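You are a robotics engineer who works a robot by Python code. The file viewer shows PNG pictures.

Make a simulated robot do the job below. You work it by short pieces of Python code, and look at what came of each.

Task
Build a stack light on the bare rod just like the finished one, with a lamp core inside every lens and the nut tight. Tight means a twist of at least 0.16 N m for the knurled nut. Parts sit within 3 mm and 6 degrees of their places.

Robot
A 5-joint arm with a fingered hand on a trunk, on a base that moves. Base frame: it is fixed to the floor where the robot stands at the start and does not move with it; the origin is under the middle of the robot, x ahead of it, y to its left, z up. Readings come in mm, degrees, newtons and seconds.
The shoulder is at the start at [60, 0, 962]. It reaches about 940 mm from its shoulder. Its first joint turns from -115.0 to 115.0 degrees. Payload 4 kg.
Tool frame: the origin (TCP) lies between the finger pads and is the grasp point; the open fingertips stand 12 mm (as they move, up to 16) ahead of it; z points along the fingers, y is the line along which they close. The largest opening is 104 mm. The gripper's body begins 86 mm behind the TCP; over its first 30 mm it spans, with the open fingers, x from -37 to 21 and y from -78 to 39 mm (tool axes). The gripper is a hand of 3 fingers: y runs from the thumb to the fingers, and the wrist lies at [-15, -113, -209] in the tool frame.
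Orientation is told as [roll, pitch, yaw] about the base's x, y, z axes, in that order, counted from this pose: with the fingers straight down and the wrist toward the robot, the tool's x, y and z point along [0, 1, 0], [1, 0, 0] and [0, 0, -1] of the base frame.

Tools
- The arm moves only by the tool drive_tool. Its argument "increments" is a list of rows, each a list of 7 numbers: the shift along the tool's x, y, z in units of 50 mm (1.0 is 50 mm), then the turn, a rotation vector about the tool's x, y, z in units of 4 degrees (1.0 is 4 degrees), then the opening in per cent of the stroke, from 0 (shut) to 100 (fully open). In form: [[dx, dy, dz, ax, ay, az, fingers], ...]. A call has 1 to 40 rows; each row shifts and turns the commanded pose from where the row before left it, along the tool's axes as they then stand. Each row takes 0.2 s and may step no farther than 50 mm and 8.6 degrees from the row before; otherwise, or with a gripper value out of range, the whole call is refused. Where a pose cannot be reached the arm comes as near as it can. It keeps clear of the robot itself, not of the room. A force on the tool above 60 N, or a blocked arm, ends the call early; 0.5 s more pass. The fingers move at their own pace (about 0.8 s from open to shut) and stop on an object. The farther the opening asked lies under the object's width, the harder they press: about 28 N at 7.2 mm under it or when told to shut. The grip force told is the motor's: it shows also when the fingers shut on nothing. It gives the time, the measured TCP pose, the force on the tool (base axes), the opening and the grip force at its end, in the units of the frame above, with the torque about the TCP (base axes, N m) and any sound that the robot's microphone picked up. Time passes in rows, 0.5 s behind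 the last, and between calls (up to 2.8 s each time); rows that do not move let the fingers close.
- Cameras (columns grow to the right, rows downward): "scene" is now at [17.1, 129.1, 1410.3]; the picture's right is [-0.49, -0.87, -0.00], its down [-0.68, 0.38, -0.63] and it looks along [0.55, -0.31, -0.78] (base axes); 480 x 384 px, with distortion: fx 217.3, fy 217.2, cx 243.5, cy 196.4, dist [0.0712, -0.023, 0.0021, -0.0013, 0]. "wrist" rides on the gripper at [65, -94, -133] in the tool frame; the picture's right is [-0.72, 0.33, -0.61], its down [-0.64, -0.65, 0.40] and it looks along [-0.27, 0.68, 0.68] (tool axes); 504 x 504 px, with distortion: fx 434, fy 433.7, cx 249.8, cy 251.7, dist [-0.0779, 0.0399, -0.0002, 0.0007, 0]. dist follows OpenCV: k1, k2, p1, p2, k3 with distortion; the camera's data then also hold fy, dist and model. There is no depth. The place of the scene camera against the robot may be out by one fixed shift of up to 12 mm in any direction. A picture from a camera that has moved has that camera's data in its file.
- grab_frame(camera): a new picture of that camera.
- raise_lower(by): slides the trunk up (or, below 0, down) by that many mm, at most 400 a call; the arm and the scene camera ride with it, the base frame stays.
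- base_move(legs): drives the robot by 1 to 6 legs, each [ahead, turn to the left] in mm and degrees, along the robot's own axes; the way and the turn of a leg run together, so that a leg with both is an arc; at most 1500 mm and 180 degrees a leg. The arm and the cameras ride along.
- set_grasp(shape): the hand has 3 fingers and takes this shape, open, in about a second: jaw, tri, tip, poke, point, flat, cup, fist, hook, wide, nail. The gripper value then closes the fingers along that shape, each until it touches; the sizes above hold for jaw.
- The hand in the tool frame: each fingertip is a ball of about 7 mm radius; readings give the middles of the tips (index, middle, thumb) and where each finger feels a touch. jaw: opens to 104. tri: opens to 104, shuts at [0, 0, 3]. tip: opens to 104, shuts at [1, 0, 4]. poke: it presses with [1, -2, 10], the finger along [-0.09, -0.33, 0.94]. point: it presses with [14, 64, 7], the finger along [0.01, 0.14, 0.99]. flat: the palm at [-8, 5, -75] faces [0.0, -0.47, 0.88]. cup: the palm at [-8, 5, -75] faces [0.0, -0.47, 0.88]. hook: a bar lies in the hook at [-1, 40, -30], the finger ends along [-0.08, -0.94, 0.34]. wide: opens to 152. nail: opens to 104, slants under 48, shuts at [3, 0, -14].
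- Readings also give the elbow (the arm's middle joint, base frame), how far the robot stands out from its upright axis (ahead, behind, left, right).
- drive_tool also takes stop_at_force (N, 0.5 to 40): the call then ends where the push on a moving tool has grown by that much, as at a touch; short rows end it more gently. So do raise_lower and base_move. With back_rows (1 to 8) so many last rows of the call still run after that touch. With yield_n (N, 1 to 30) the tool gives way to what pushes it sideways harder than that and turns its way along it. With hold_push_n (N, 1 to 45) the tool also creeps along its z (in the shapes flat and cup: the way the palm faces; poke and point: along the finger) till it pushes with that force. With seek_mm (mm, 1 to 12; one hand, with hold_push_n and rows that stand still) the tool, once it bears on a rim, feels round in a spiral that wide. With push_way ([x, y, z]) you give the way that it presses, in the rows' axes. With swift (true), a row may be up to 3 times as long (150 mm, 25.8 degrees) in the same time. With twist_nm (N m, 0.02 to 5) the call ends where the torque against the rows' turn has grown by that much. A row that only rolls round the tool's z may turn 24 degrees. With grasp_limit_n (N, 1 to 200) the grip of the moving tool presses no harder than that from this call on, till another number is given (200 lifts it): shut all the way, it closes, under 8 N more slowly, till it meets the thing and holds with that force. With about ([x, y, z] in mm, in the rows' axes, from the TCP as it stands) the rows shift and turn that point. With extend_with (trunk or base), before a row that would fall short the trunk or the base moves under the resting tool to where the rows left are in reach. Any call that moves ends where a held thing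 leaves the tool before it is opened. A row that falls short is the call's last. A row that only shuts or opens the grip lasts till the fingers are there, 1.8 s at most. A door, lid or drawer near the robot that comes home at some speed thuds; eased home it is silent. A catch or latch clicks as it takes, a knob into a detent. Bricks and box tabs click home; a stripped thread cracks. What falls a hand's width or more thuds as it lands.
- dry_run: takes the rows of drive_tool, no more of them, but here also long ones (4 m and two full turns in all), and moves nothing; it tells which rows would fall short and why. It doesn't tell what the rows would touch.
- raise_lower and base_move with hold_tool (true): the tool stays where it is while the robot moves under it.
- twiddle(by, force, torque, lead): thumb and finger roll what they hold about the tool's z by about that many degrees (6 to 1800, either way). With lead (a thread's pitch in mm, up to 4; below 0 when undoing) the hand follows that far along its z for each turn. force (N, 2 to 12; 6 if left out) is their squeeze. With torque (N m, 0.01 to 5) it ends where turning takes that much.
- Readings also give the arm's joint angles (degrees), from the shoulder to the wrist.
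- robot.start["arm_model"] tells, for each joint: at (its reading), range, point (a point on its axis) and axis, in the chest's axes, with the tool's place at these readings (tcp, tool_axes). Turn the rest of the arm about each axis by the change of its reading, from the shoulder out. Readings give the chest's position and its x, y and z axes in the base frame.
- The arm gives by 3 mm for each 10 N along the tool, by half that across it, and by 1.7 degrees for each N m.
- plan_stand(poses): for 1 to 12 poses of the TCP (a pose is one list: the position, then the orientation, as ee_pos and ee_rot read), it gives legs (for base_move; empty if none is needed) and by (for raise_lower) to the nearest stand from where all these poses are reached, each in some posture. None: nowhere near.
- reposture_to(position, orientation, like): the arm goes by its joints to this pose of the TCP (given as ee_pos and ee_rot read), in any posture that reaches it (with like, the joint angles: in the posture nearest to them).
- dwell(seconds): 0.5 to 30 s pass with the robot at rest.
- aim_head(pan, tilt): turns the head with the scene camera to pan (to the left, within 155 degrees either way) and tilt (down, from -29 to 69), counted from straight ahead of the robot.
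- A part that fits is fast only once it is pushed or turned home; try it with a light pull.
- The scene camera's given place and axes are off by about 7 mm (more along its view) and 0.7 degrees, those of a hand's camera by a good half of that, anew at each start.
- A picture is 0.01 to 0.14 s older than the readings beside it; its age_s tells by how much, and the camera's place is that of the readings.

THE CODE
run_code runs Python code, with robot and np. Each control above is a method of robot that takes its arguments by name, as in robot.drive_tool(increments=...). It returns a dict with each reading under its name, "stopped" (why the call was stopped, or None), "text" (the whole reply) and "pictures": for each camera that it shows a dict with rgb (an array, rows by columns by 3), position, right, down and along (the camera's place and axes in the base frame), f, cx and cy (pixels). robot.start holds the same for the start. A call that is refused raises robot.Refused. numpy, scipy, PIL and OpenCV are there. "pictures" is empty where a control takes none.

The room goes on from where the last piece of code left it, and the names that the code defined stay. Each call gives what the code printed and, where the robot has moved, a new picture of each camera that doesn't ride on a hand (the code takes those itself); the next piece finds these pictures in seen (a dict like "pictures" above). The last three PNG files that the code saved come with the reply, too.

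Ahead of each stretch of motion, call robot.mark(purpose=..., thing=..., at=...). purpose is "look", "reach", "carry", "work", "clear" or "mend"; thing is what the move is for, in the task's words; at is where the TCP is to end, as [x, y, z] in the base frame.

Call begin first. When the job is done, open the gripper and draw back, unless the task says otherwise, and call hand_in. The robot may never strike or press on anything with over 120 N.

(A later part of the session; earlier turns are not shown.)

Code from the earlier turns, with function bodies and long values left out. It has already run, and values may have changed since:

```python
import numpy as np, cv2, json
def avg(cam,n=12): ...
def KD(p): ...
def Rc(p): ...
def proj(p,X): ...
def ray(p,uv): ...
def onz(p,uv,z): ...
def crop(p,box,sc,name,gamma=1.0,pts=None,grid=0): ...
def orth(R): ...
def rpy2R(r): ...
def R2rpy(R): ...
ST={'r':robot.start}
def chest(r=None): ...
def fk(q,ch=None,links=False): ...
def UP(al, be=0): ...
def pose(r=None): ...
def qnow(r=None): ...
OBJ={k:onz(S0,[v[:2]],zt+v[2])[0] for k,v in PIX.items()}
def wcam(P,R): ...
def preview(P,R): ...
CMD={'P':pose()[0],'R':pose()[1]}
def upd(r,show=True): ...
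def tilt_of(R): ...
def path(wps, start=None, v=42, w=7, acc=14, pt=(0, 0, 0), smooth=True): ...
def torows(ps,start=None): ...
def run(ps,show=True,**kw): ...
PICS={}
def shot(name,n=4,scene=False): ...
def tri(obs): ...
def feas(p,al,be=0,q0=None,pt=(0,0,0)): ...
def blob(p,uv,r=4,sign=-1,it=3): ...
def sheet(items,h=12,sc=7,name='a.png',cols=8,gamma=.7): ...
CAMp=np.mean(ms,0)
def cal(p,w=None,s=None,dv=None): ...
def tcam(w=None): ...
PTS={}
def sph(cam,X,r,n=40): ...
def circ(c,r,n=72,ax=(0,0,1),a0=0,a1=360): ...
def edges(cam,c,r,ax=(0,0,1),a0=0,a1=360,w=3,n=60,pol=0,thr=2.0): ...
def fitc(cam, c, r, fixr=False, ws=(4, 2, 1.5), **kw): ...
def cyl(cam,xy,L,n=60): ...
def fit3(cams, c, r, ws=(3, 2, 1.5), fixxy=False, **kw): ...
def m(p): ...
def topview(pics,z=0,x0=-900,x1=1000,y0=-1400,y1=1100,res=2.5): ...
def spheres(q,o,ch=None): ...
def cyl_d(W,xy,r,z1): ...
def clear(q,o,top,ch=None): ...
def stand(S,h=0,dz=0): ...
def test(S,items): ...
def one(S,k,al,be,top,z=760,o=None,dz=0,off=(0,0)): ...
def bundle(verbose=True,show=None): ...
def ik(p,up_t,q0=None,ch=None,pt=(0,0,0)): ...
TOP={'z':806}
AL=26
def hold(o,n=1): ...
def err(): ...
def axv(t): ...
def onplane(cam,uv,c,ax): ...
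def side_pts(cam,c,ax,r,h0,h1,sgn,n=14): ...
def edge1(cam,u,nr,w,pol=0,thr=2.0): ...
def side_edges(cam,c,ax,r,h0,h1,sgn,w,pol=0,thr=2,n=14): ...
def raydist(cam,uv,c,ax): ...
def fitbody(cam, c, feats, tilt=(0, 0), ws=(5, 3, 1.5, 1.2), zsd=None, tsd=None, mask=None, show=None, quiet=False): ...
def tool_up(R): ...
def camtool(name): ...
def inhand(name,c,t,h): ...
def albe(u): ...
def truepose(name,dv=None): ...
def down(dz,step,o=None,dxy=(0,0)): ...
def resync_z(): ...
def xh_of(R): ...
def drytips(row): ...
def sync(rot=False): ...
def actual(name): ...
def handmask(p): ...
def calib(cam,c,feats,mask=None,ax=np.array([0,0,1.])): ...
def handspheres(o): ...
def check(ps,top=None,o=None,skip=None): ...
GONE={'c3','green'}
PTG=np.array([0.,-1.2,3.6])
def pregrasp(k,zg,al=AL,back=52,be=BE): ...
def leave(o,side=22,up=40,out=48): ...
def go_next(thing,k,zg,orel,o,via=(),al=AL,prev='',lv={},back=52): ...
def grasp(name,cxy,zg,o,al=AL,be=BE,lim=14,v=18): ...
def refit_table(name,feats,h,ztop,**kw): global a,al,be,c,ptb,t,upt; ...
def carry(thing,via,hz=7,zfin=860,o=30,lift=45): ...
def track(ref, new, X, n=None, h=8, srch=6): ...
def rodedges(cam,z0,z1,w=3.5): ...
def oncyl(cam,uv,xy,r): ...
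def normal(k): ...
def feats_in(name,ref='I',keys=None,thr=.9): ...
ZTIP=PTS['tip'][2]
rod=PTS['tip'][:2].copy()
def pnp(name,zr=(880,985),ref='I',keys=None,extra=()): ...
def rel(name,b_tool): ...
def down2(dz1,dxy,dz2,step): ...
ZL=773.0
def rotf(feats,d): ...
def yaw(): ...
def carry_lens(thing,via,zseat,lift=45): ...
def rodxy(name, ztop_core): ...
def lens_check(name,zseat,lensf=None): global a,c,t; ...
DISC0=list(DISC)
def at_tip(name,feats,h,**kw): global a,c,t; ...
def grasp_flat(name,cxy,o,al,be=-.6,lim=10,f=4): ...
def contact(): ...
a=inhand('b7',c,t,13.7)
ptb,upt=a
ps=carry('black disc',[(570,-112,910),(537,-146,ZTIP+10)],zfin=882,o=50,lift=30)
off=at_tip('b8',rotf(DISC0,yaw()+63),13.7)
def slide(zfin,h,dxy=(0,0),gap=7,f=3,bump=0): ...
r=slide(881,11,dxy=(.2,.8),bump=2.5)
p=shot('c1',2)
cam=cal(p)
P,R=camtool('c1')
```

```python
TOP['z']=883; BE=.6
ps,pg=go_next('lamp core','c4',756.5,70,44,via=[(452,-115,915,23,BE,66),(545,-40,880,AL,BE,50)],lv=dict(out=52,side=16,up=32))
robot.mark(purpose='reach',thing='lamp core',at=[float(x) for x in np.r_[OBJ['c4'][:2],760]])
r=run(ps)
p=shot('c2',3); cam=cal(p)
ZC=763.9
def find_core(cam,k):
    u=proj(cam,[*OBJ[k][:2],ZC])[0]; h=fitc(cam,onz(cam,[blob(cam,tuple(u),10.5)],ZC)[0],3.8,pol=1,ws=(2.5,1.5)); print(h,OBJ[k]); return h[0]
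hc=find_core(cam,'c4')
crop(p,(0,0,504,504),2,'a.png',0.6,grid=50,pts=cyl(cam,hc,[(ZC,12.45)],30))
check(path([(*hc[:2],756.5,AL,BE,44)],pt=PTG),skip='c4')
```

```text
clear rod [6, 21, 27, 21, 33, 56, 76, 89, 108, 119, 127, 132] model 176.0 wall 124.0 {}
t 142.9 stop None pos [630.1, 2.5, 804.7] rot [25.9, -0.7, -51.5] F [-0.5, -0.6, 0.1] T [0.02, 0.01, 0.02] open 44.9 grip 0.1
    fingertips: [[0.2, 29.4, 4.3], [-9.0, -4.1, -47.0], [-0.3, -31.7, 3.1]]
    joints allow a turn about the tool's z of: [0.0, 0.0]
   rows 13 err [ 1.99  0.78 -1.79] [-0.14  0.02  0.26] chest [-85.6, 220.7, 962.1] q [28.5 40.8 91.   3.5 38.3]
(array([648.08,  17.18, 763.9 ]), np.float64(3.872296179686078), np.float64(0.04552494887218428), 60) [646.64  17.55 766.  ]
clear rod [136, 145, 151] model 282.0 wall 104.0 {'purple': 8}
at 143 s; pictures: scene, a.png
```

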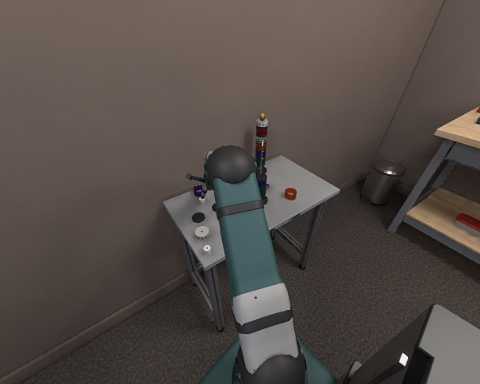

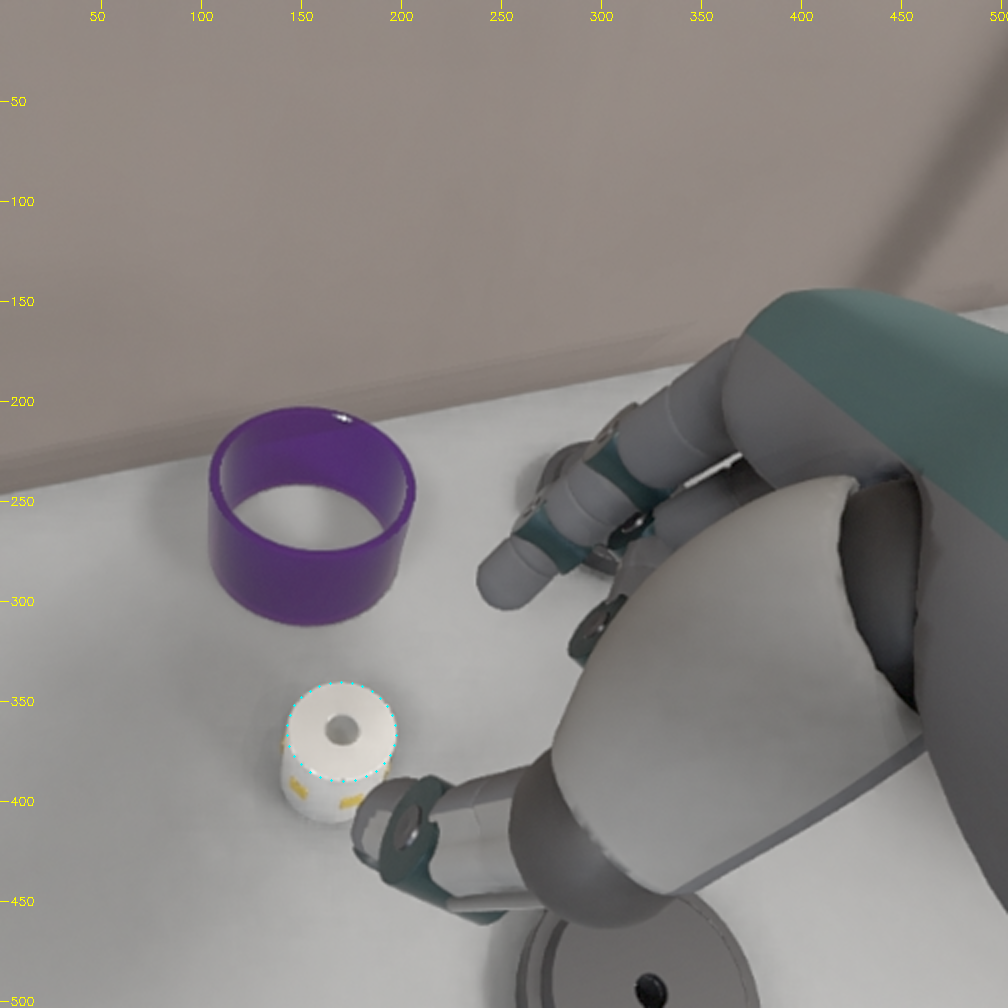

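```python
PTG=np.array([0.2,-1.5,3.6])
r=grasp('c2',hc,756.5,42,be=BE,lim=13)
zpick=pose()[0][2]
p=shot('c3',3)
def coref(): return rotf([('c',0,12.45,-180,60,0),('c',0,3.8,0,360,1)],yaw()+66)
refit_table('c3',coref(),25,ZC+.3,show='a.png')
GONE.add('c4')
EROD=np.array([1.3,1.0,-.2])
ps=carry('lamp core',[(590,-50,930),(518,-150,ZTIP+10)],zfin=902)
r=run(ps); assert not r['stopped']
off=at_tip('c4',coref(),25,zsd=.2,tsd=.6)
```

```text
t 146.1 stop stopped in row 6: the held thing left the tool; the commanded pose is now the measured one pos [645.0, 12.4, 758.5] rot [26.0, -0.6, -50.5] F [-0.5, 0.7, 0.1] T [0.0, -0.01, -0.03] open 0.8 grip 0.1
    mean force: [0.04, -0.12, 0.12]
    fingertips: [[0.9, 6.2, 4.1], [-9.0, -4.1, -47.0], [0.2, -10.2, 3.6]]
    joints allow a turn about the tool's z of: [0.0, 0.0]
    stopped in row 6: the held thing left the tool; the commanded pose is now the measured one
   rows 6 err [-0.64 -0.86 -1.68] [ 0.   -0.   -0.14] chest [-85.4, 220.6, 962.1] q [27.3 47.3 87.9  0.2 38.6]
fit c [648.53  16.01 764.56] tilt [ 0.07 -0.01] sd [0.08 0.08 0.12 0.29 0.28] n [42, 3] res 0.094
in hand [-5.39 -1.79 19.24] 26.0 0.6 xh 3.6
clear rod [148, 147, 146, 144, 125, 101, 80, 69, 65, 54, 42, 25, 27, 20] model 193.0 wall 108.0 {'purple': 14}
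t 149.3 stop None pos [488.9, -209.3, 1078.6] rot [25.9, -0.4, -73.3] F [-1.1, -0.2, 0.7] T [0.01, 0.01, 0.07] open 0.0 grip 13.3
    fingertips: [[1.8, 1.9, 4.8], [-9.0, -4.1, -47.0], [-1.7, -8.0, 3.8]]
    joints allow a turn about the tool's z of: [0.0, 0.0]
   rows 14 err [-0.2   0.05  1.21] [ 0.16  0.15 -0.2 ] chest [-85.6, 220.6, 962.1] q [50.  22.9 73.3 39.3 38.7]
fit c [ 494.68 -208.46 1082.89] tilt [-0.12  0.04] sd [0.05 0.17 0.2  0.52 0.54] n [27, 9] res 0.077
pnp 10 [23, 21] dv [-0.83 -0.53  0.19 -0.1   0.09 -0.03] res 0.61
in hand [-4.16  0.56 19.82] [25.7  0.3] was [-5.39 -1.79 19.24] OFFSET [ 0.98 -3.24  7.66] true-cmd [ 0.32 -0.43  0.41]
at 150 s; pictures: scene, b.png, a.png
```

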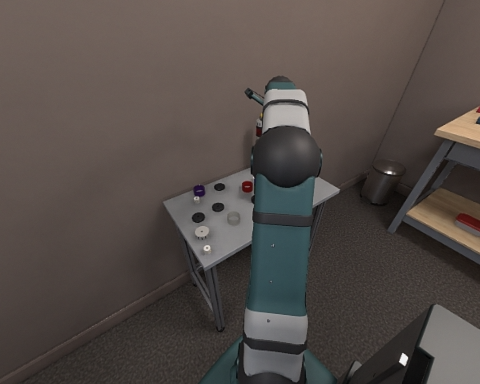

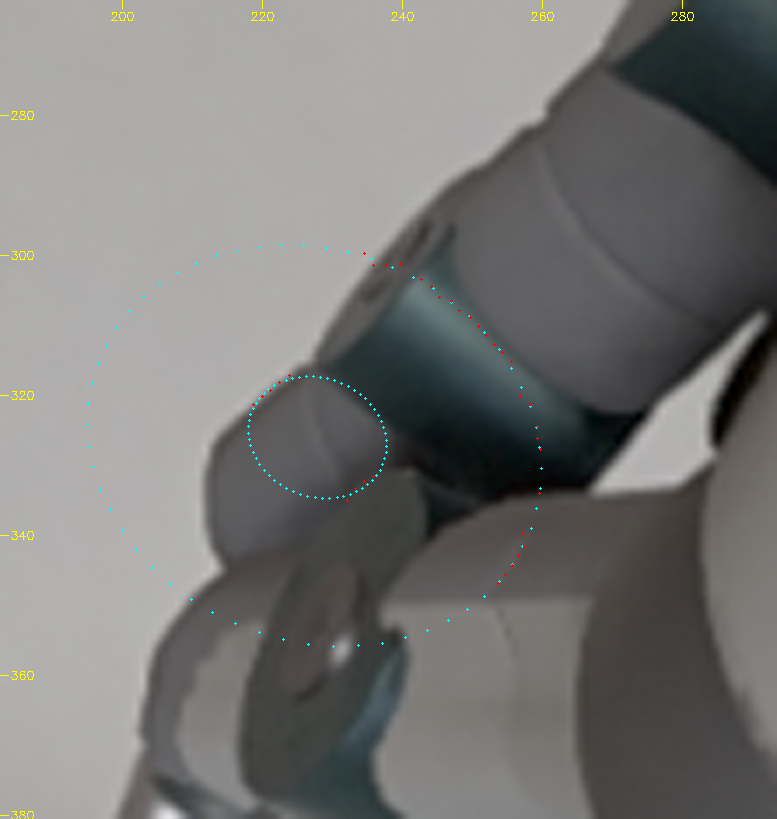

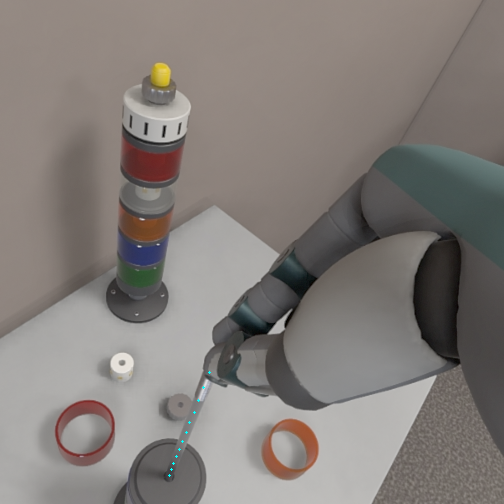

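```python
GONE.discard('c4')
cam=cal(PICS['c3'])
crop(PICS['c3'],(0,0,504,504),2,'a.png',0.6,grid=50)
S1=avg('scene',8); crop(S1,(160,170,280,270),8,'b.png',0.7,grid=10)
```

```text
at 153 s; pictures: a.png, b.png
```

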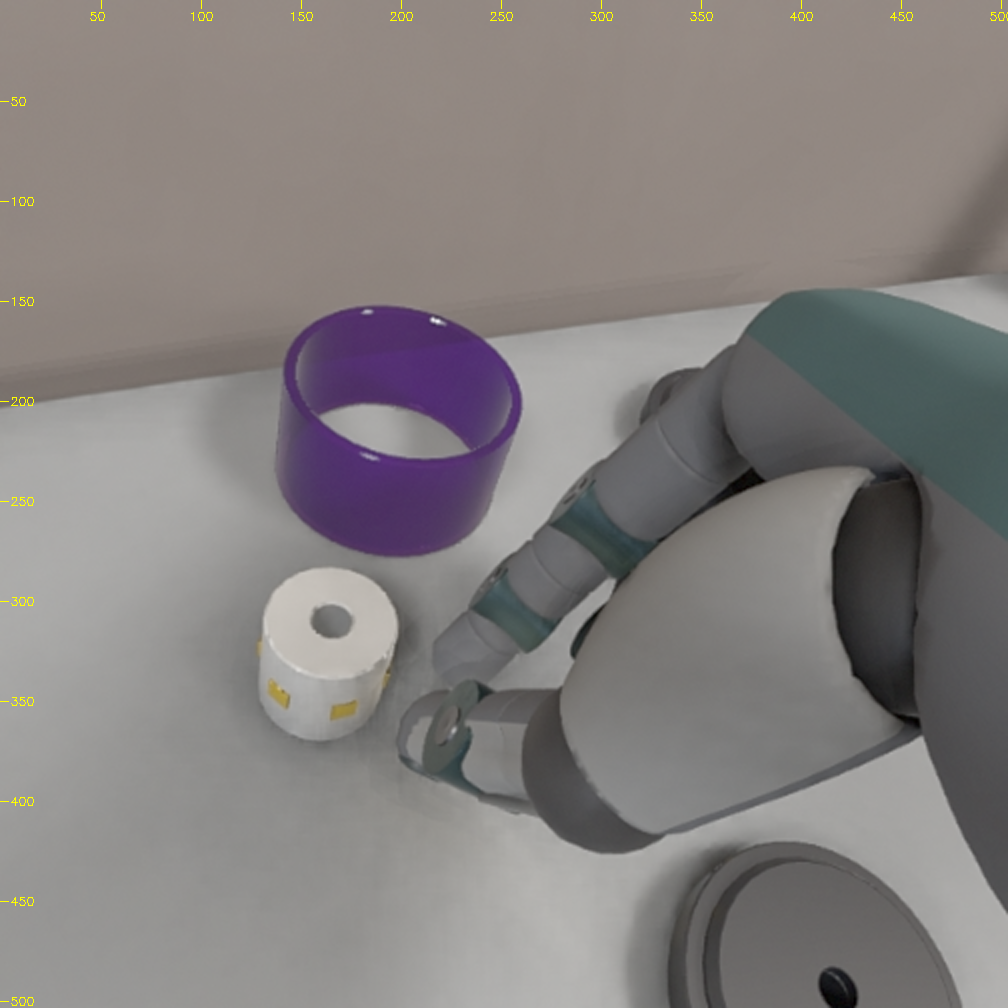

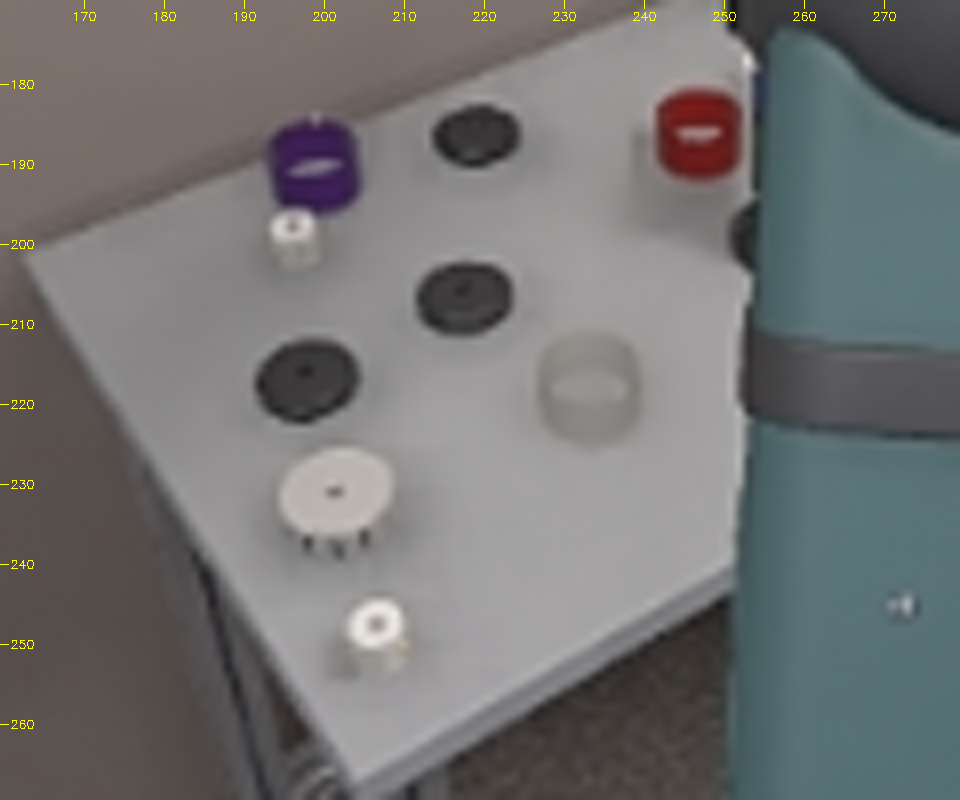

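```python
h=fitc(cam,onz(cam,[(165.5,310)],ZC)[0],3.8,pol=1,ws=(2.5,1.5)); print(h, fitc(cam,h[0],12.45,a0=-120,a1=60,pol=-1))
pu=fitc(cam,onz(cam,[(201,190)],ZL)[0],27.7,fixr=True,ws=(6,3,1.5),a0=-110,a1=70,pol=1); print(pu)
dd=(actual('c3')-camtool('c3')[0])[:2]
OBJ['c4'][:2]=h[0][:2]+dd; OBJ['purple'][:2]=pu[0][:2]+dd; print(OBJ['c4'],OBJ['purple'],np.linalg.norm((OBJ['c4']-OBJ['purple'])[:2]))
tips=np.array([[6.4,0,4.1],[-11.1,0,3.7]])
for al_ in (-45,-40,-35,-30,-25,0,26,40):
    P,R,q=feas([*OBJ['c4'][:2],760],al_); xh=xh_of(R); vc=np.mean(tips@R.T@xh); P=P-vc*xh
    out=[]
    for o in (36,40):
        pts=[P+R@(tp+[0,o/2+7,0]+s*np.array([0,.38,-.92])) for tp in tips for s in (0,8,16,24)]
        out.append(round(cyl_d(np.c_[pts,np.full(8,8.)],OBJ['purple'],27.7,774).min(),1))
    W=spheres(q,40)
    print(al_,'yaw',R2rpy(R)[2].round(),'V',vc.round(1),'gap to purple',out,'cam z',(P+R@CAMp)[2].round(),'d1',cyl_d(W,OBJ['d1'],28,755).min().round(),'cap',cyl_d(W,OBJ['cap'],29,767).min().round(),q.round())
```

```text
(array([666.16,  33.78, 763.9 ]), np.float64(3.850303385893999), np.float64(0.055910327096961865), 59) (array([666.31,  33.67, 763.9 ]), np.float64(12.330136506583111), np.float64(0.04592893455948399), 60)
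(array([714.86,  -4.78, 773.  ]), 27.7, np.float64(0.1640521624669251), 60)
[665.27  33.73 766.  ] [713.98  -4.83 758.  ] 62.12104855725435
-45 yaw 29.0 V -4.4 gap to purple [np.float64(15.7), np.float64(15.8)] cam z 808.0 d1 36.0 cap 26.0 [ 21.  48.  90. -14. -59.]
-40 yaw 26.0 V -4.3 gap to purple [np.float64(13.9), np.float64(13.9)] cam z 820.0 d1 40.0 cap 39.0 [ 21.  48.  88.  -8. -54.]
-35 yaw 23.0 V -4.2 gap to purple [np.float64(12.0), np.float64(11.8)] cam z 832.0 d1 44.0 cap 53.0 [ 21.  49.  85.  -3. -49.]
-30 yaw 19.0 V -4.0 gap to purple [np.float64(9.9), np.float64(9.6)] cam z 843.0 d1 47.0 cap 66.0 [ 21.  49.  82.   2. -44.]
-25 yaw 14.0 V -3.8 gap to purple [np.float64(7.8), np.float64(7.2)] cam z 853.0 d1 50.0 cap 80.0 [ 22.  50.  79.   7. -38.]
0 yaw -17.0 V -2.3 gap to purple [np.float64(-5.5), np.float64(-7.3)] cam z 892.0 d1 48.0 cap 132.0 [24. 52. 72. 18.  0.]
26 yaw -49.0 V -0.4 gap to purple [np.float64(-4.2), np.float64(-6.1)] cam z 907.0 d1 47.0 cap 112.0 [25. 49. 84.  3. 39.]
40 yaw -59.0 V 0.7 gap to purple [np.float64(0.4), np.float64(-1.3)] cam z 902.0 d1 40.0 cap 84.0 [ 25.  49.  91. -12.  54.]
at 153 s; pictures: none, as the robot has not moved
```

```python
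robot.mark(purpose='mend',thing='lamp core',at=[665,34,760])
r=upd(robot.set_grasp(shape='jaw')); CMD['o']=100; sync(True)
AN=-35
def ptjaw(al_,y=-1.5,h=0):
    u=UP(al_); xh=np.array([np.cos(np.radians(al_)),0,np.sin(np.radians(al_))]); tips_=np.array([[6.2,0,4.2],[-11.1,0,4.]])
    th=np.array([0,0,2.7]); return xh*np.mean(tips_@xh)+u*(th@u)+[0,y,0]
PJ=ptjaw(AN); print(PJ)
P,R,q=feas([*OBJ['c4'][:2],757.5],AN,0,pt=PJ); pg=P+[0,0,42]-14*R[:,2]
ps=path([(505,-135,1085,18,0,80),(590,-20,960,-15,0,55),(*pg,AN,0,42)])
check(ps,skip='c4'); print(robot.dry_run(increments=torows(ps))['text'])
r=run(ps)
p=shot('c5',3); cam=cal(p)
crop(p,(0,0,504,504),2,'a.png',0.6,grid=50,pts=cyl(cam,OBJ['c4'],[(ZC,12.45),(ZC-25,12.45)],30))
```

```text
t 153.7 stop None pos [489.0, -209.3, 1078.5] rot [25.9, -0.4, -73.3] F [-0.4, -0.7, 0.7] T [0.0, 0.02, 0.01] open 96.1 grip 0.1
    fingertips: [[4.9, 50.9, 4.6], [-10.7, 55.6, 3.3], [0.1, -57.3, 3.0]]
[-2.3  -1.5   4.31]
clear rod [43, 24, 31, 54, 76, 97, 119, 141, 153, 165, 175, 180, 190, 206, 223, 235, 239] model 171.0 wall 72.0 {}
every row is in reach
fingertips at the last pose, as now bent (base frame): [[710.0, 72.0, 806.0], [719.0, 60.0, 816.0], [607.0, 22.0, 811.0]]
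t 157.7 stop None pos [661.3, 46.2, 814.4] rot [-34.9, -0.1, 23.7] F [-0.1, 0.1, -0.5] T [0.05, -0.01, -0.01] open 44.7 grip 0.1
    fingertips: [[6.7, 29.2, 4.7], [-10.7, 28.4, 2.6], [-0.6, -30.5, 3.4]]
    joints allow a turn about the tool's z of: [0.0, 0.0]
   rows 17 err [-0.45  0.5   1.22] [ 0.13 -0.05 -0.12] chest [-85.5, 220.6, 962.1] q [ 20.2  42.2  87.    1.5 -49.2]
at 158 s; pictures: scene, a.png
```

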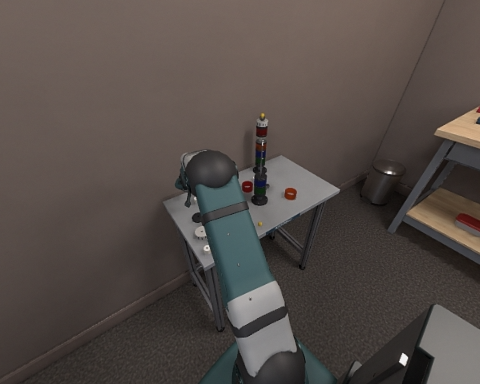

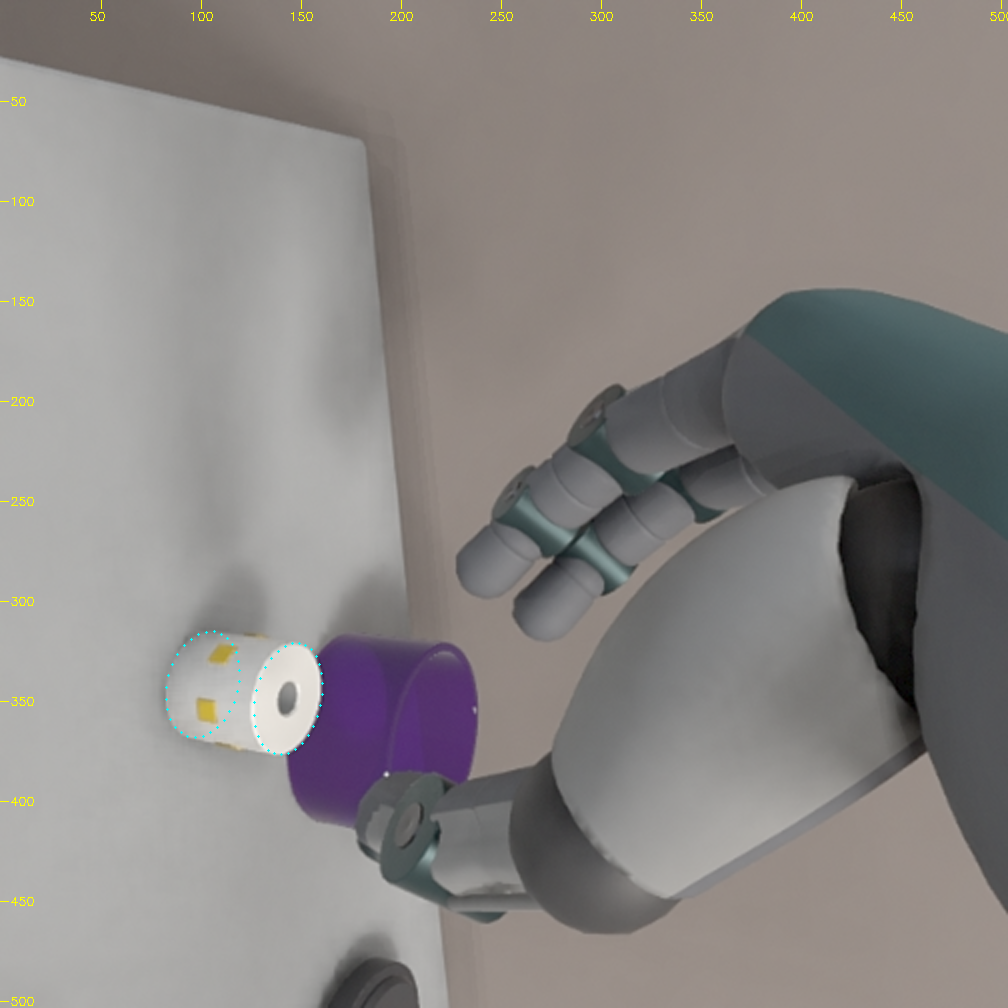

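```python
h=fitc(cam,onz(cam,[(143,348.5)],ZC)[0],3.8,pol=1,ws=(2,1.5)); print(h,OBJ['c4'])
cxy=.5*(h[0][:2]+(actual('c5')-camtool('c5')[0])[:2])+.5*OBJ['c4'][:2]
e=.6*(actual('c5')-CMD['P'])
ps=path([(cxy[0]-e[0],cxy[1]-e[1],755.3-e[2],AN,0,42,18)],pt=PJ,acc=9); check(ps,skip='c4')
r=run(ps,show=False); assert not r['stopped']
r=run(hold(0),grasp_limit_n=12); zpick=pose()[0][2]
p=shot('c6',3); cam=cal(p); P,R=camtool('c6')
crop(p,(150,250,330,430),5,'a.png',0.6,grid=20,pts=cyl(cam,P+R@PJ,[(ZC,12.45),(ZC-25,12.45)],30))
```

```text
(array([664.3 ,  34.31, 763.9 ]), np.float64(3.6494833892047205), np.float64(0.07214192556988386), 60) [665.27  33.73 766.  ]
clear rod [238, 235, 232, 230, 230] model 360.0 wall 69.0 {'purple': 10}
t 160.8 stop None pos [664.6, 39.2, 755.5] rot [-35.1, 0.1, 23.3] F [-0.5, 0.1, 0.1] T [0.04, 0.02, 0.0] open 18.2 grip 8.9
    mean force: [0.04, 0.18, 0.09]
    fingertips: [[5.8, 15.1, 3.7], [-10.4, 17.8, 4.4], [-0.3, -15.6, 3.2]]
    touch: [[3.9, 12.0, 4.7], [-9.7, 12.8, 2.5], [0.0, -9.8, 3.5]]
    joints allow a turn about the tool's z of: [0.0, 0.0]
   rows 1 err [-0.42  1.54 -1.78] [-0.13  0.05  0.05] chest [-85.5, 220.6, 962.1] q [ 20.8  48.8  85.5  -3.5 -49.5]
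at 161 s; pictures: scene, a.png
```

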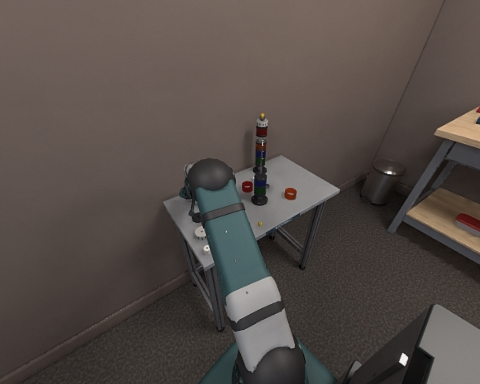

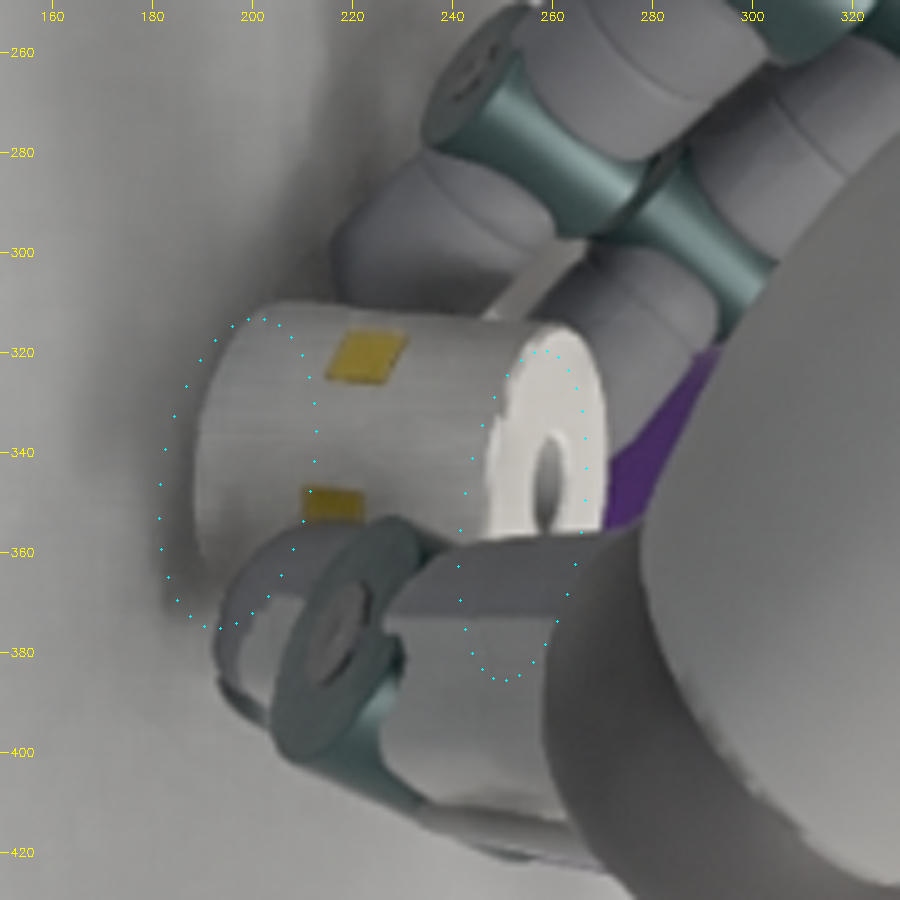

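```python
GONE.add('c4')
upt=UP(AN); ptb=PJ+[0,2,0]-15.3*upt; al,be=AN,0
ps=carry('lamp core',[(600,-30,930),(520,-140,ZTIP+14)],zfin=898,hz=12)
r=run(ps,grasp_limit_n=13); assert not r['stopped']
p=shot('c7',4); cam=cal(p)
crop(p,(0,0,504,504),2,'a.png',0.6,grid=50,pts=proj(cam,[[*rod,z] for z in np.linspace(890,ZTIP,12)]))
crop(p,(130,270,310,420),6,'b.png',0.6,grid=20)
```

```text
clear rod [230, 230, 228, 217, 196, 177, 164, 153, 130, 106, 79, 52, 36, 30, 20] model 196.0 wall 72.0 {'purple': 11}
t 164.3 stop None pos [491.7, -201.4, 1079.5] rot [-34.9, 0.1, -1.0] F [0.0, 0.0, -1.0] T [0.0, -0.02, -0.02] open 17.5 grip 13.0
    fingertips: [[6.5, 14.8, 3.9], [-11.3, 16.2, 4.9], [-0.3, -15.6, 3.2]]
    touch: [[4.2, 10.7, 5.1], [-10.4, 12.2, 2.7], [-0.9, -10.6, 3.7]]
    joints allow a turn about the tool's z of: [0.0, 0.0]
   rows 15 err [ 0.06  1.02 -0.73] [0.1  0.1  0.01] chest [-85.4, 220.6, 962.1] q [ 45.   21.7  74.8  34.5 -49.3]
at 164 s; pictures: scene, a.png, b.png
```

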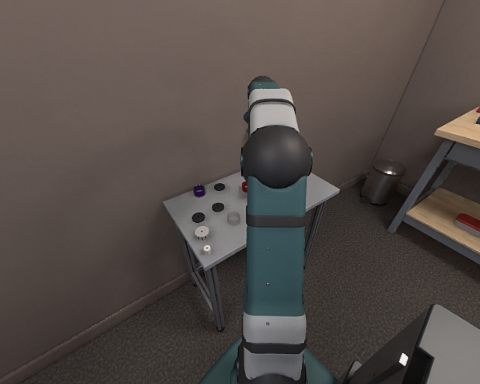

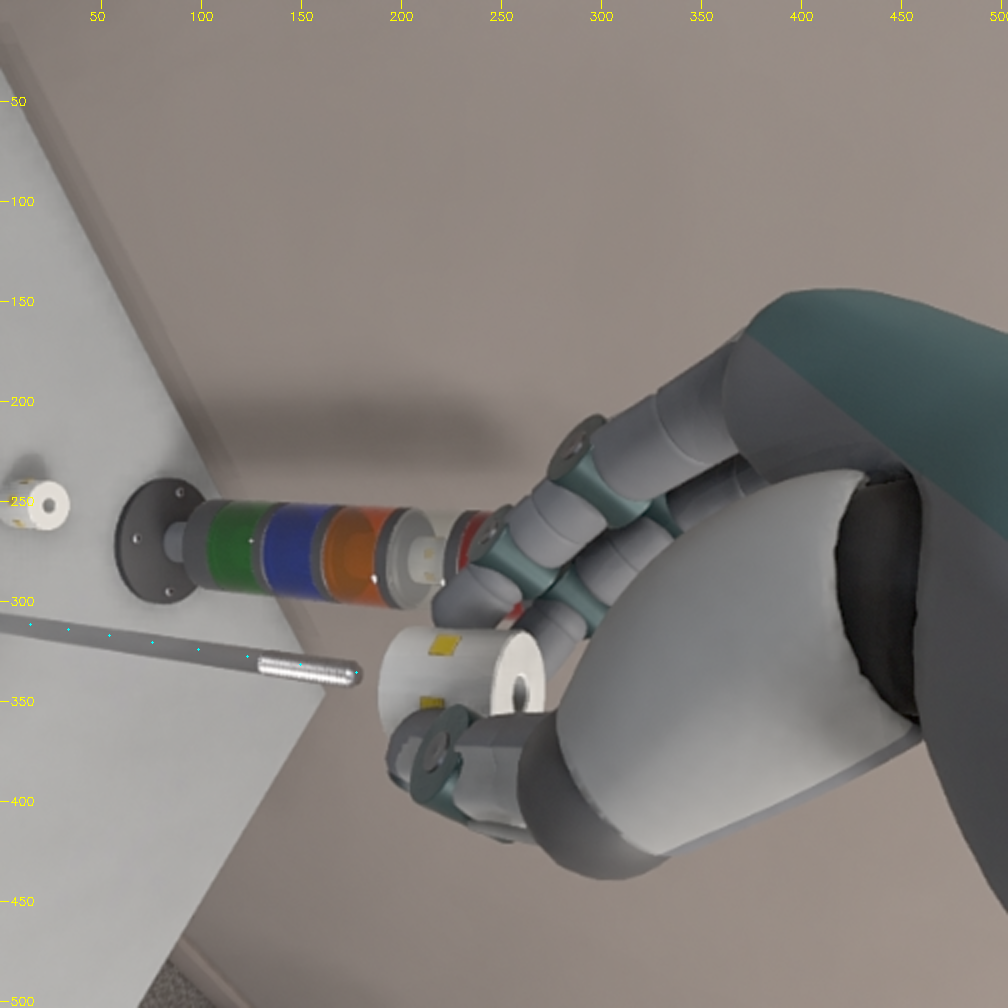

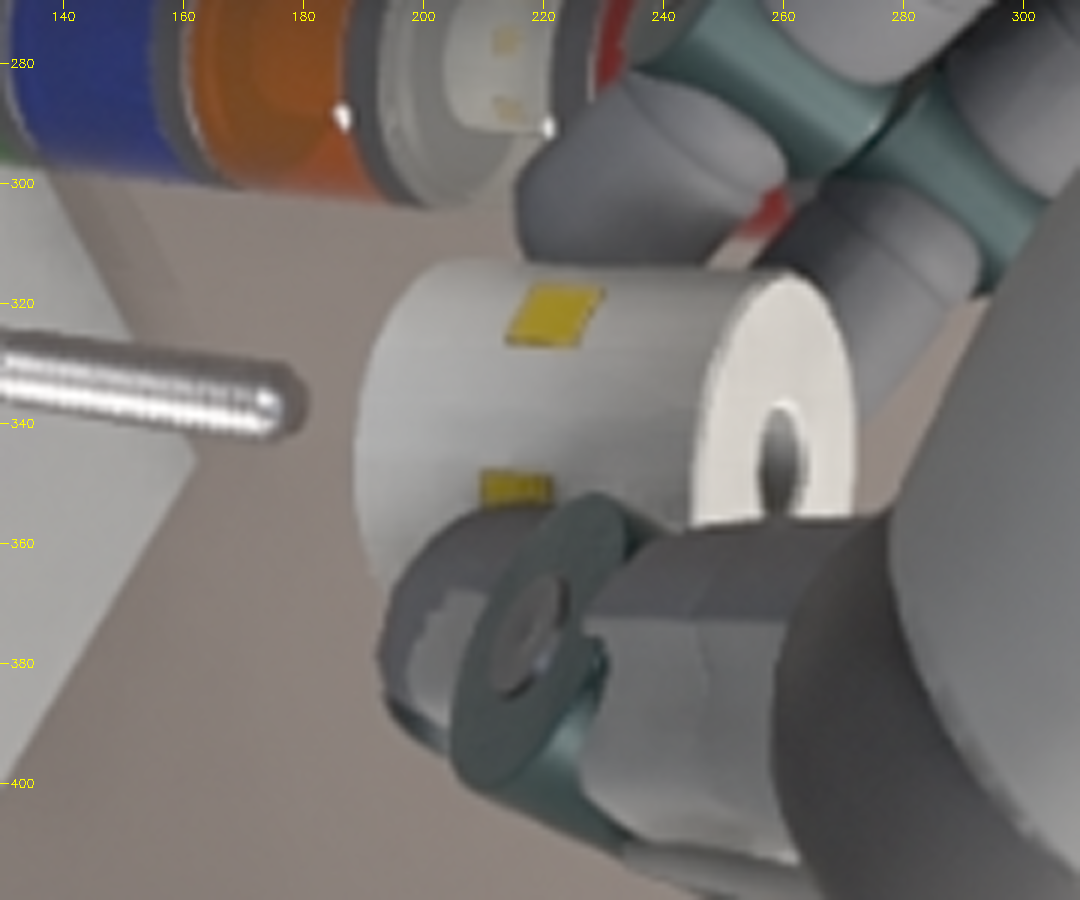

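```python
P,R=camtool('c7'); print(cam['position']-P)
az=np.degrees(np.arctan2(*(cam['position']-P)[1::-1])); print(az)
m=np.zeros((504,504),np.uint8); cv2.fillPoly(m,[np.array([(190,364),(200,354),(228,349),(240,355),(280,353),(280,420),(190,420)])],1); HM2=m>0
c0=P+R@(ptb+25*upt); c0=cam['position']+ray(cam,[(259.5,346.5)])[0]*np.linalg.norm(c0-cam['position'])
FS=[('c',0,12.45,az-195,az+15,-1),('c',0,3.8,0,360,1),('s',12.45,-23,-2,-1,0),('c',-24.6,12.3,az-75,az+25,0)]
c,t=fitbody(cam,c0,FS,mask=HM2,show='a.png',ws=(5,3,2,1.5,1.2)); a=inhand('c7',c,t,25); print(a[0],albe(a[1]))
c2,t2=fitbody(cam,c,FS[:3],tilt=t,mask=HM2,ws=(2,1.5,1.2)); a2=inhand('c7',c2,t2,25); print(a2[0],albe(a2[1]))
# fingers' view of the core's axis
ft=np.array(ST['r']['fingertips'])
for aa in (a,a2): print([round(np.linalg.norm(np.cross(f-aa[0],aa[1])),1) for f in ft])
E=rodedges(cam,930,1020,w=3); print([np.median(np.abs(raydist(cam,e_,np.r_[rod,0],np.array([0,0,1.])))).round(2) for e_ in E],actual('c7')-P)
print('bottom-tip',c-25*axv(t)-np.r_[rod,ZTIP],c2-25*axv(t2)-np.r_[rod,ZTIP])
sheet([(k,cam,proj(cam,PTS[k])[0]) for k in ('tip','c5','ms1','ms2','ms3','corner')],cols=3,h=12,sc=12,name='b.png')
```

```text
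[-88.28 126.6   70.32]
124.88905445707766
fit c [ 492.97 -206.07 1087.87] tilt [-0.09  3.14] sd [0.11 0.13 0.08 0.13 0.11] n [57, 19, 11, 30] res 0.104
[ 4.04  1.53 17.96] (np.float64(-31.761073636128838), np.float64(-0.1873780265525138))
fit c [ 486.36 -197.74 1092.15] tilt [1.14 1.89] sd [1.35 1.7  0.85 0.2  0.23] n [55, 13, 11] res 0.077
[ 8.79 -5.77  9.46] (np.float64(-32.9909485911972), np.float64(1.065003749652401))
[np.float64(16.3), np.float64(16.0), np.float64(17.6)]
[np.float64(20.5), np.float64(26.0), np.float64(10.9)]
[np.float64(3.49), np.float64(1.93)] [ 0.05 -0.47 -0.23]
bottom-tip [-0.36 -1.66 12.39] [-7.51  7.22 16.66]
at 164 s; pictures: a.png, b.png
```

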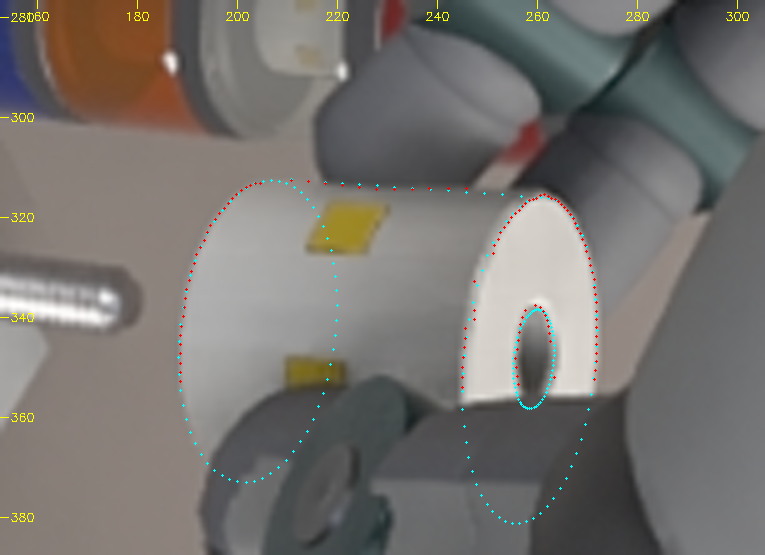

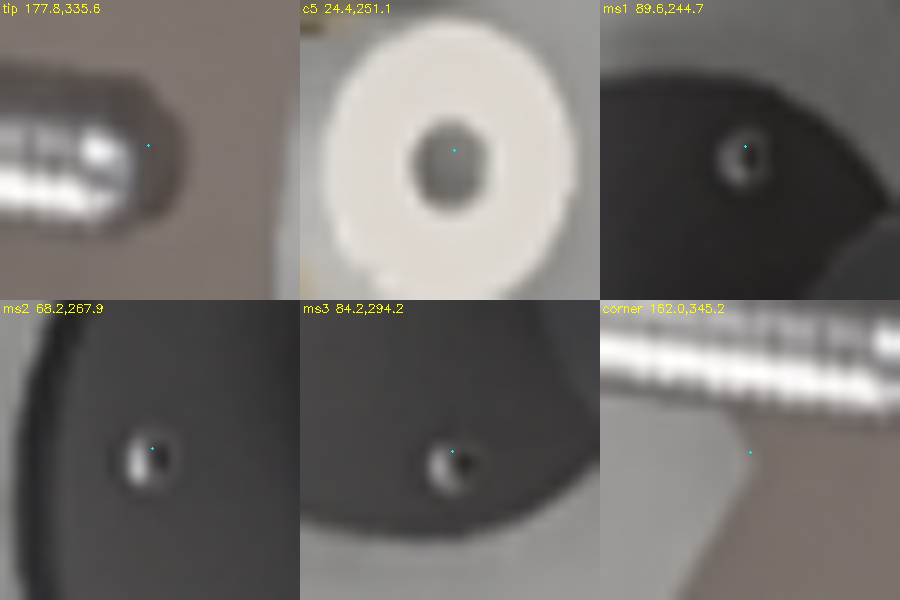

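```python
ptb,upt=a; al,be=-32,0
s0=CMD['P']+CMD['R']@ptb
ps=path([(s0[0],s0[1]+1.5,s0[2]-7,al,be,0,6)],pt=ptb,w=2,acc=8)
C0=(CMD['P'].copy(),CMD['R'].copy()); CMD['P'],CMD['R']=ps[-1][:2]; ps+=down(34,4.5); CMD['P'],CMD['R']=C0
r=run(ps,stop_at_force=4)
if r['stopped']: sync(True)
p=shot('c8',2); cam=cal(p)
crop(p,(130,270,330,420),4,'a.png',0.6,grid=50,pts=proj(cam,[[*rod,ZTIP]]))
```

```text
t 169.6 stop None pos [491.8, -200.6, 1039.6] rot [-32.1, -0.2, -3.3] F [-0.9, 0.4, 0.2] T [-0.01, -0.01, -0.03] open 17.5 grip 12.4
    fingertips: [[6.5, 14.8, 3.9], [-12.4, 15.5, 2.7], [0.0, -15.7, 3.4]]
    touch: [[3.9, 11.2, 5.5], [-11.2, 10.4, 3.1], [-1.2, -9.9, 2.8]]
    joints allow a turn about the tool's z of: [0.0, 0.0]
   rows 25 err [-0.07  1.17  0.03] [-0.11 -0.19 -0.01] chest [-85.4, 220.5, 962.1] q [ 45.2  22.9  78.8  30.7 -46. ]
at 170 s; pictures: scene, a.png
```

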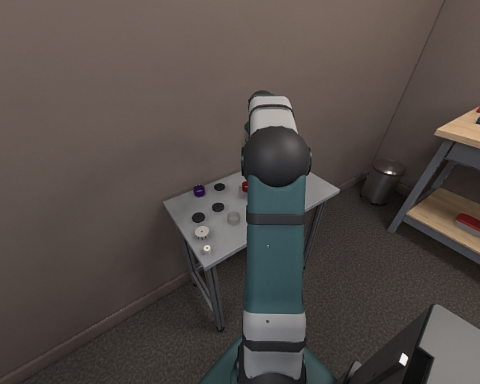

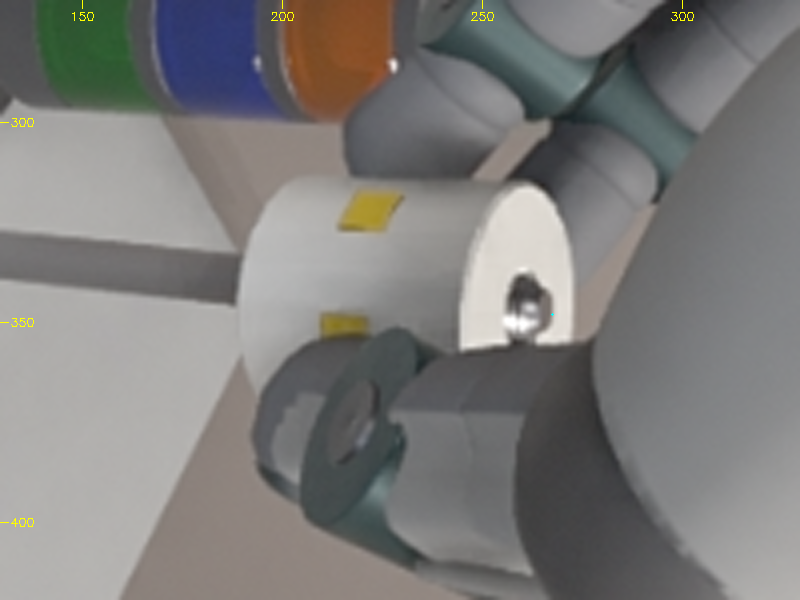

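```python
r=slide(899,12,dxy=(0,0))
p=shot('c9',2)
crop(p,(60,220,330,450),3,'a.png',0.6,grid=50)
assert r['stopped'] and abs(pose()[0][2]-899)<3
TOP['z']=884; BE=0
xh=xh_of(CMD['R']); s0=CMD['P'].copy(); y=CMD['R'][:,1]*[1,1,0]
rel_=hold(44,1); CMD['o']=44
PJ=ptjaw(AL,-2.5)
P,R,q=feas([*OBJ['orange'][:2],759.5],AL,0,pt=PJ); pg=P-52*R[:,2]
W=[(*(s0+20*xh+[0,0,14]),-32,0,44),(*(s0+44*xh-22*y+[0,0,26]),-26,0,46),(415,-178,915,-8,0,56),(392,-260,880,14,0,70),(*pg,AL,0,76)]
ps=path(W); check(ps,skip='orange')
```

```text
t 171.5 stop None pos [491.8, -199.8, 906.2] rot [-32.1, -0.2, -3.3] F [-0.2, -0.2, 0.3] T [-0.01, 0.0, 0.01] open 15.9 grip 13.5
    fingertips: [[5.4, 13.9, 3.8], [-11.3, 15.6, 2.8], [0.7, -16.1, 3.9]]
    touch: [[4.2, 10.1, 4.9], [-10.2, 11.1, 3.2], [-0.8, -11.1, 3.9]]
    joints allow a turn about the tool's z of: [0.0, 0.0]
   rows 7 err [-0.07  1.97  0.2 ] [-0.11 -0.19 -0.02] chest [-85.5, 220.6, 962.1] q [ 45.1  29.2  91.5  11.7 -46. ]
t 173.1 stop stopped in row 6: the force on the tool changed by as much as was asked; the commanded pose now lies on the row's line, as far along as the tool got pos [491.5, -200.6, 899.7] rot [-32.1, -0.2, -3.3] F [-0.5, 0.3, 1.9] T [0.02, -0.01, 0.0] open 16.0 grip 13.1
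    fingertips: [[5.4, 13.9, 3.8], [-11.3, 15.6, 2.8], [0.7, -16.1, 3.9]]
    touch: [[3.6, 9.9, 5.4], [-10.2, 11.0, 2.9], [-0.4, -10.8, 4.3]]
    joints allow a turn about the tool's z of: [0.0, 0.0]
    stopped in row 6: the force on the tool changed by as much as was asked; the commanded pose now lies on the row's line, as far along as the tool got
   rows 7 err [-0.37  1.17  7.7 ] [-0.11 -0.19 -0.02] chest [-85.6, 220.7, 962.1] q [ 45.1  29.6  92.   10.8 -46. ]
seated at 899.7 expected 899
clear rod [9, 24, 27, 22, 17, 9, 16, 17, 27, 36, 50, 68, 79, 79, 82, 83, 85] model 196.0 wall 232.0 {}
at 173 s; pictures: scene, a.png
```

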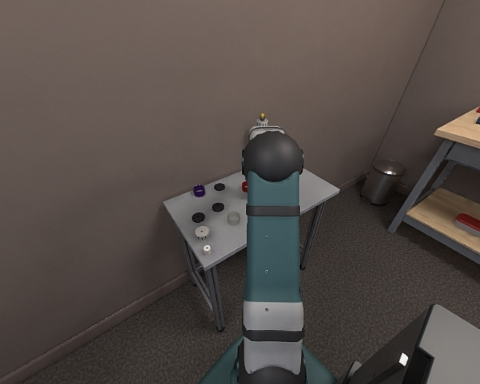

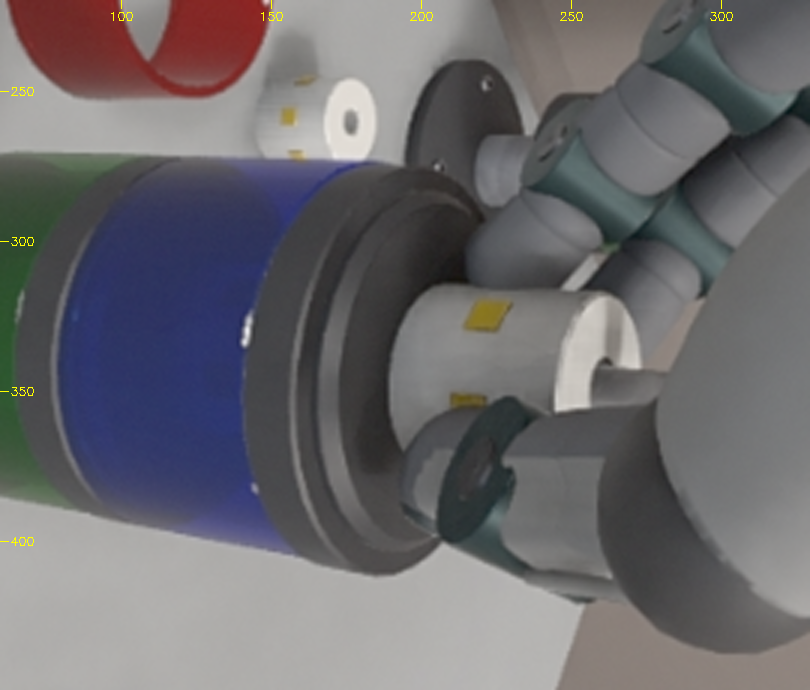

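```python
W=[(*(s0+22*xh+[0,0,14]),-32,0,44),(*(s0+50*xh-25*y+[0,0,26]),-27,0,46),(408,-168,918,-10,0,56),(388,-255,880,14,0,70),(*pg,AL,0,76)]
ps=path(W); check(ps,skip='orange')
robot.mark(purpose='reach',thing='orange lens',at=[float(x) for x in np.r_[OBJ['orange'][:2],762]])
r=run(rel_+ps); assert not r['stopped']
p=shot('d1',3); cam=cal(p)
g=fitc(cam,[*OBJ['orange'][:2],ZL],27.7,fixr=True,ws=(8,3,1.5),a0=yaw()-75,a1=yaw()+115,pol=1);print(g)
crop(p,(0,0,504,504),2,'a.png',0.6,grid=50,pts=cyl(cam,g[0],[(ZL,27.7)],40))
```

```text
clear rod [9, 26, 32, 29, 24, 22, 28, 27, 34, 40, 52, 68, 83, 81, 83, 84, 85] model 197.0 wall 232.0 {}
t 178.0 stop None pos [400.0, -344.0, 809.1] rot [26.1, 0.0, -86.2] F [0.6, -1.3, -0.5] T [0.01, 0.0, 0.02] open 77.6 grip 0.0
    fingertips: [[6.1, 46.0, 3.3], [-10.4, 45.1, 3.1], [-0.4, -47.0, 3.5]]
    joints allow a turn about the tool's z of: [0.0, 0.0]
   rows 18 err [-0.41 -0.66  0.44] [ 0.01 -0.1  -0.02] chest [-85.5, 220.6, 962.1] q [62.8 43.7 84.9  7.3 39. ]
(array([ 423.89, -340.57,  773.  ]), 27.7, np.float64(0.05230724838014922), 60)
at 178 s; pictures: scene, a.png
```

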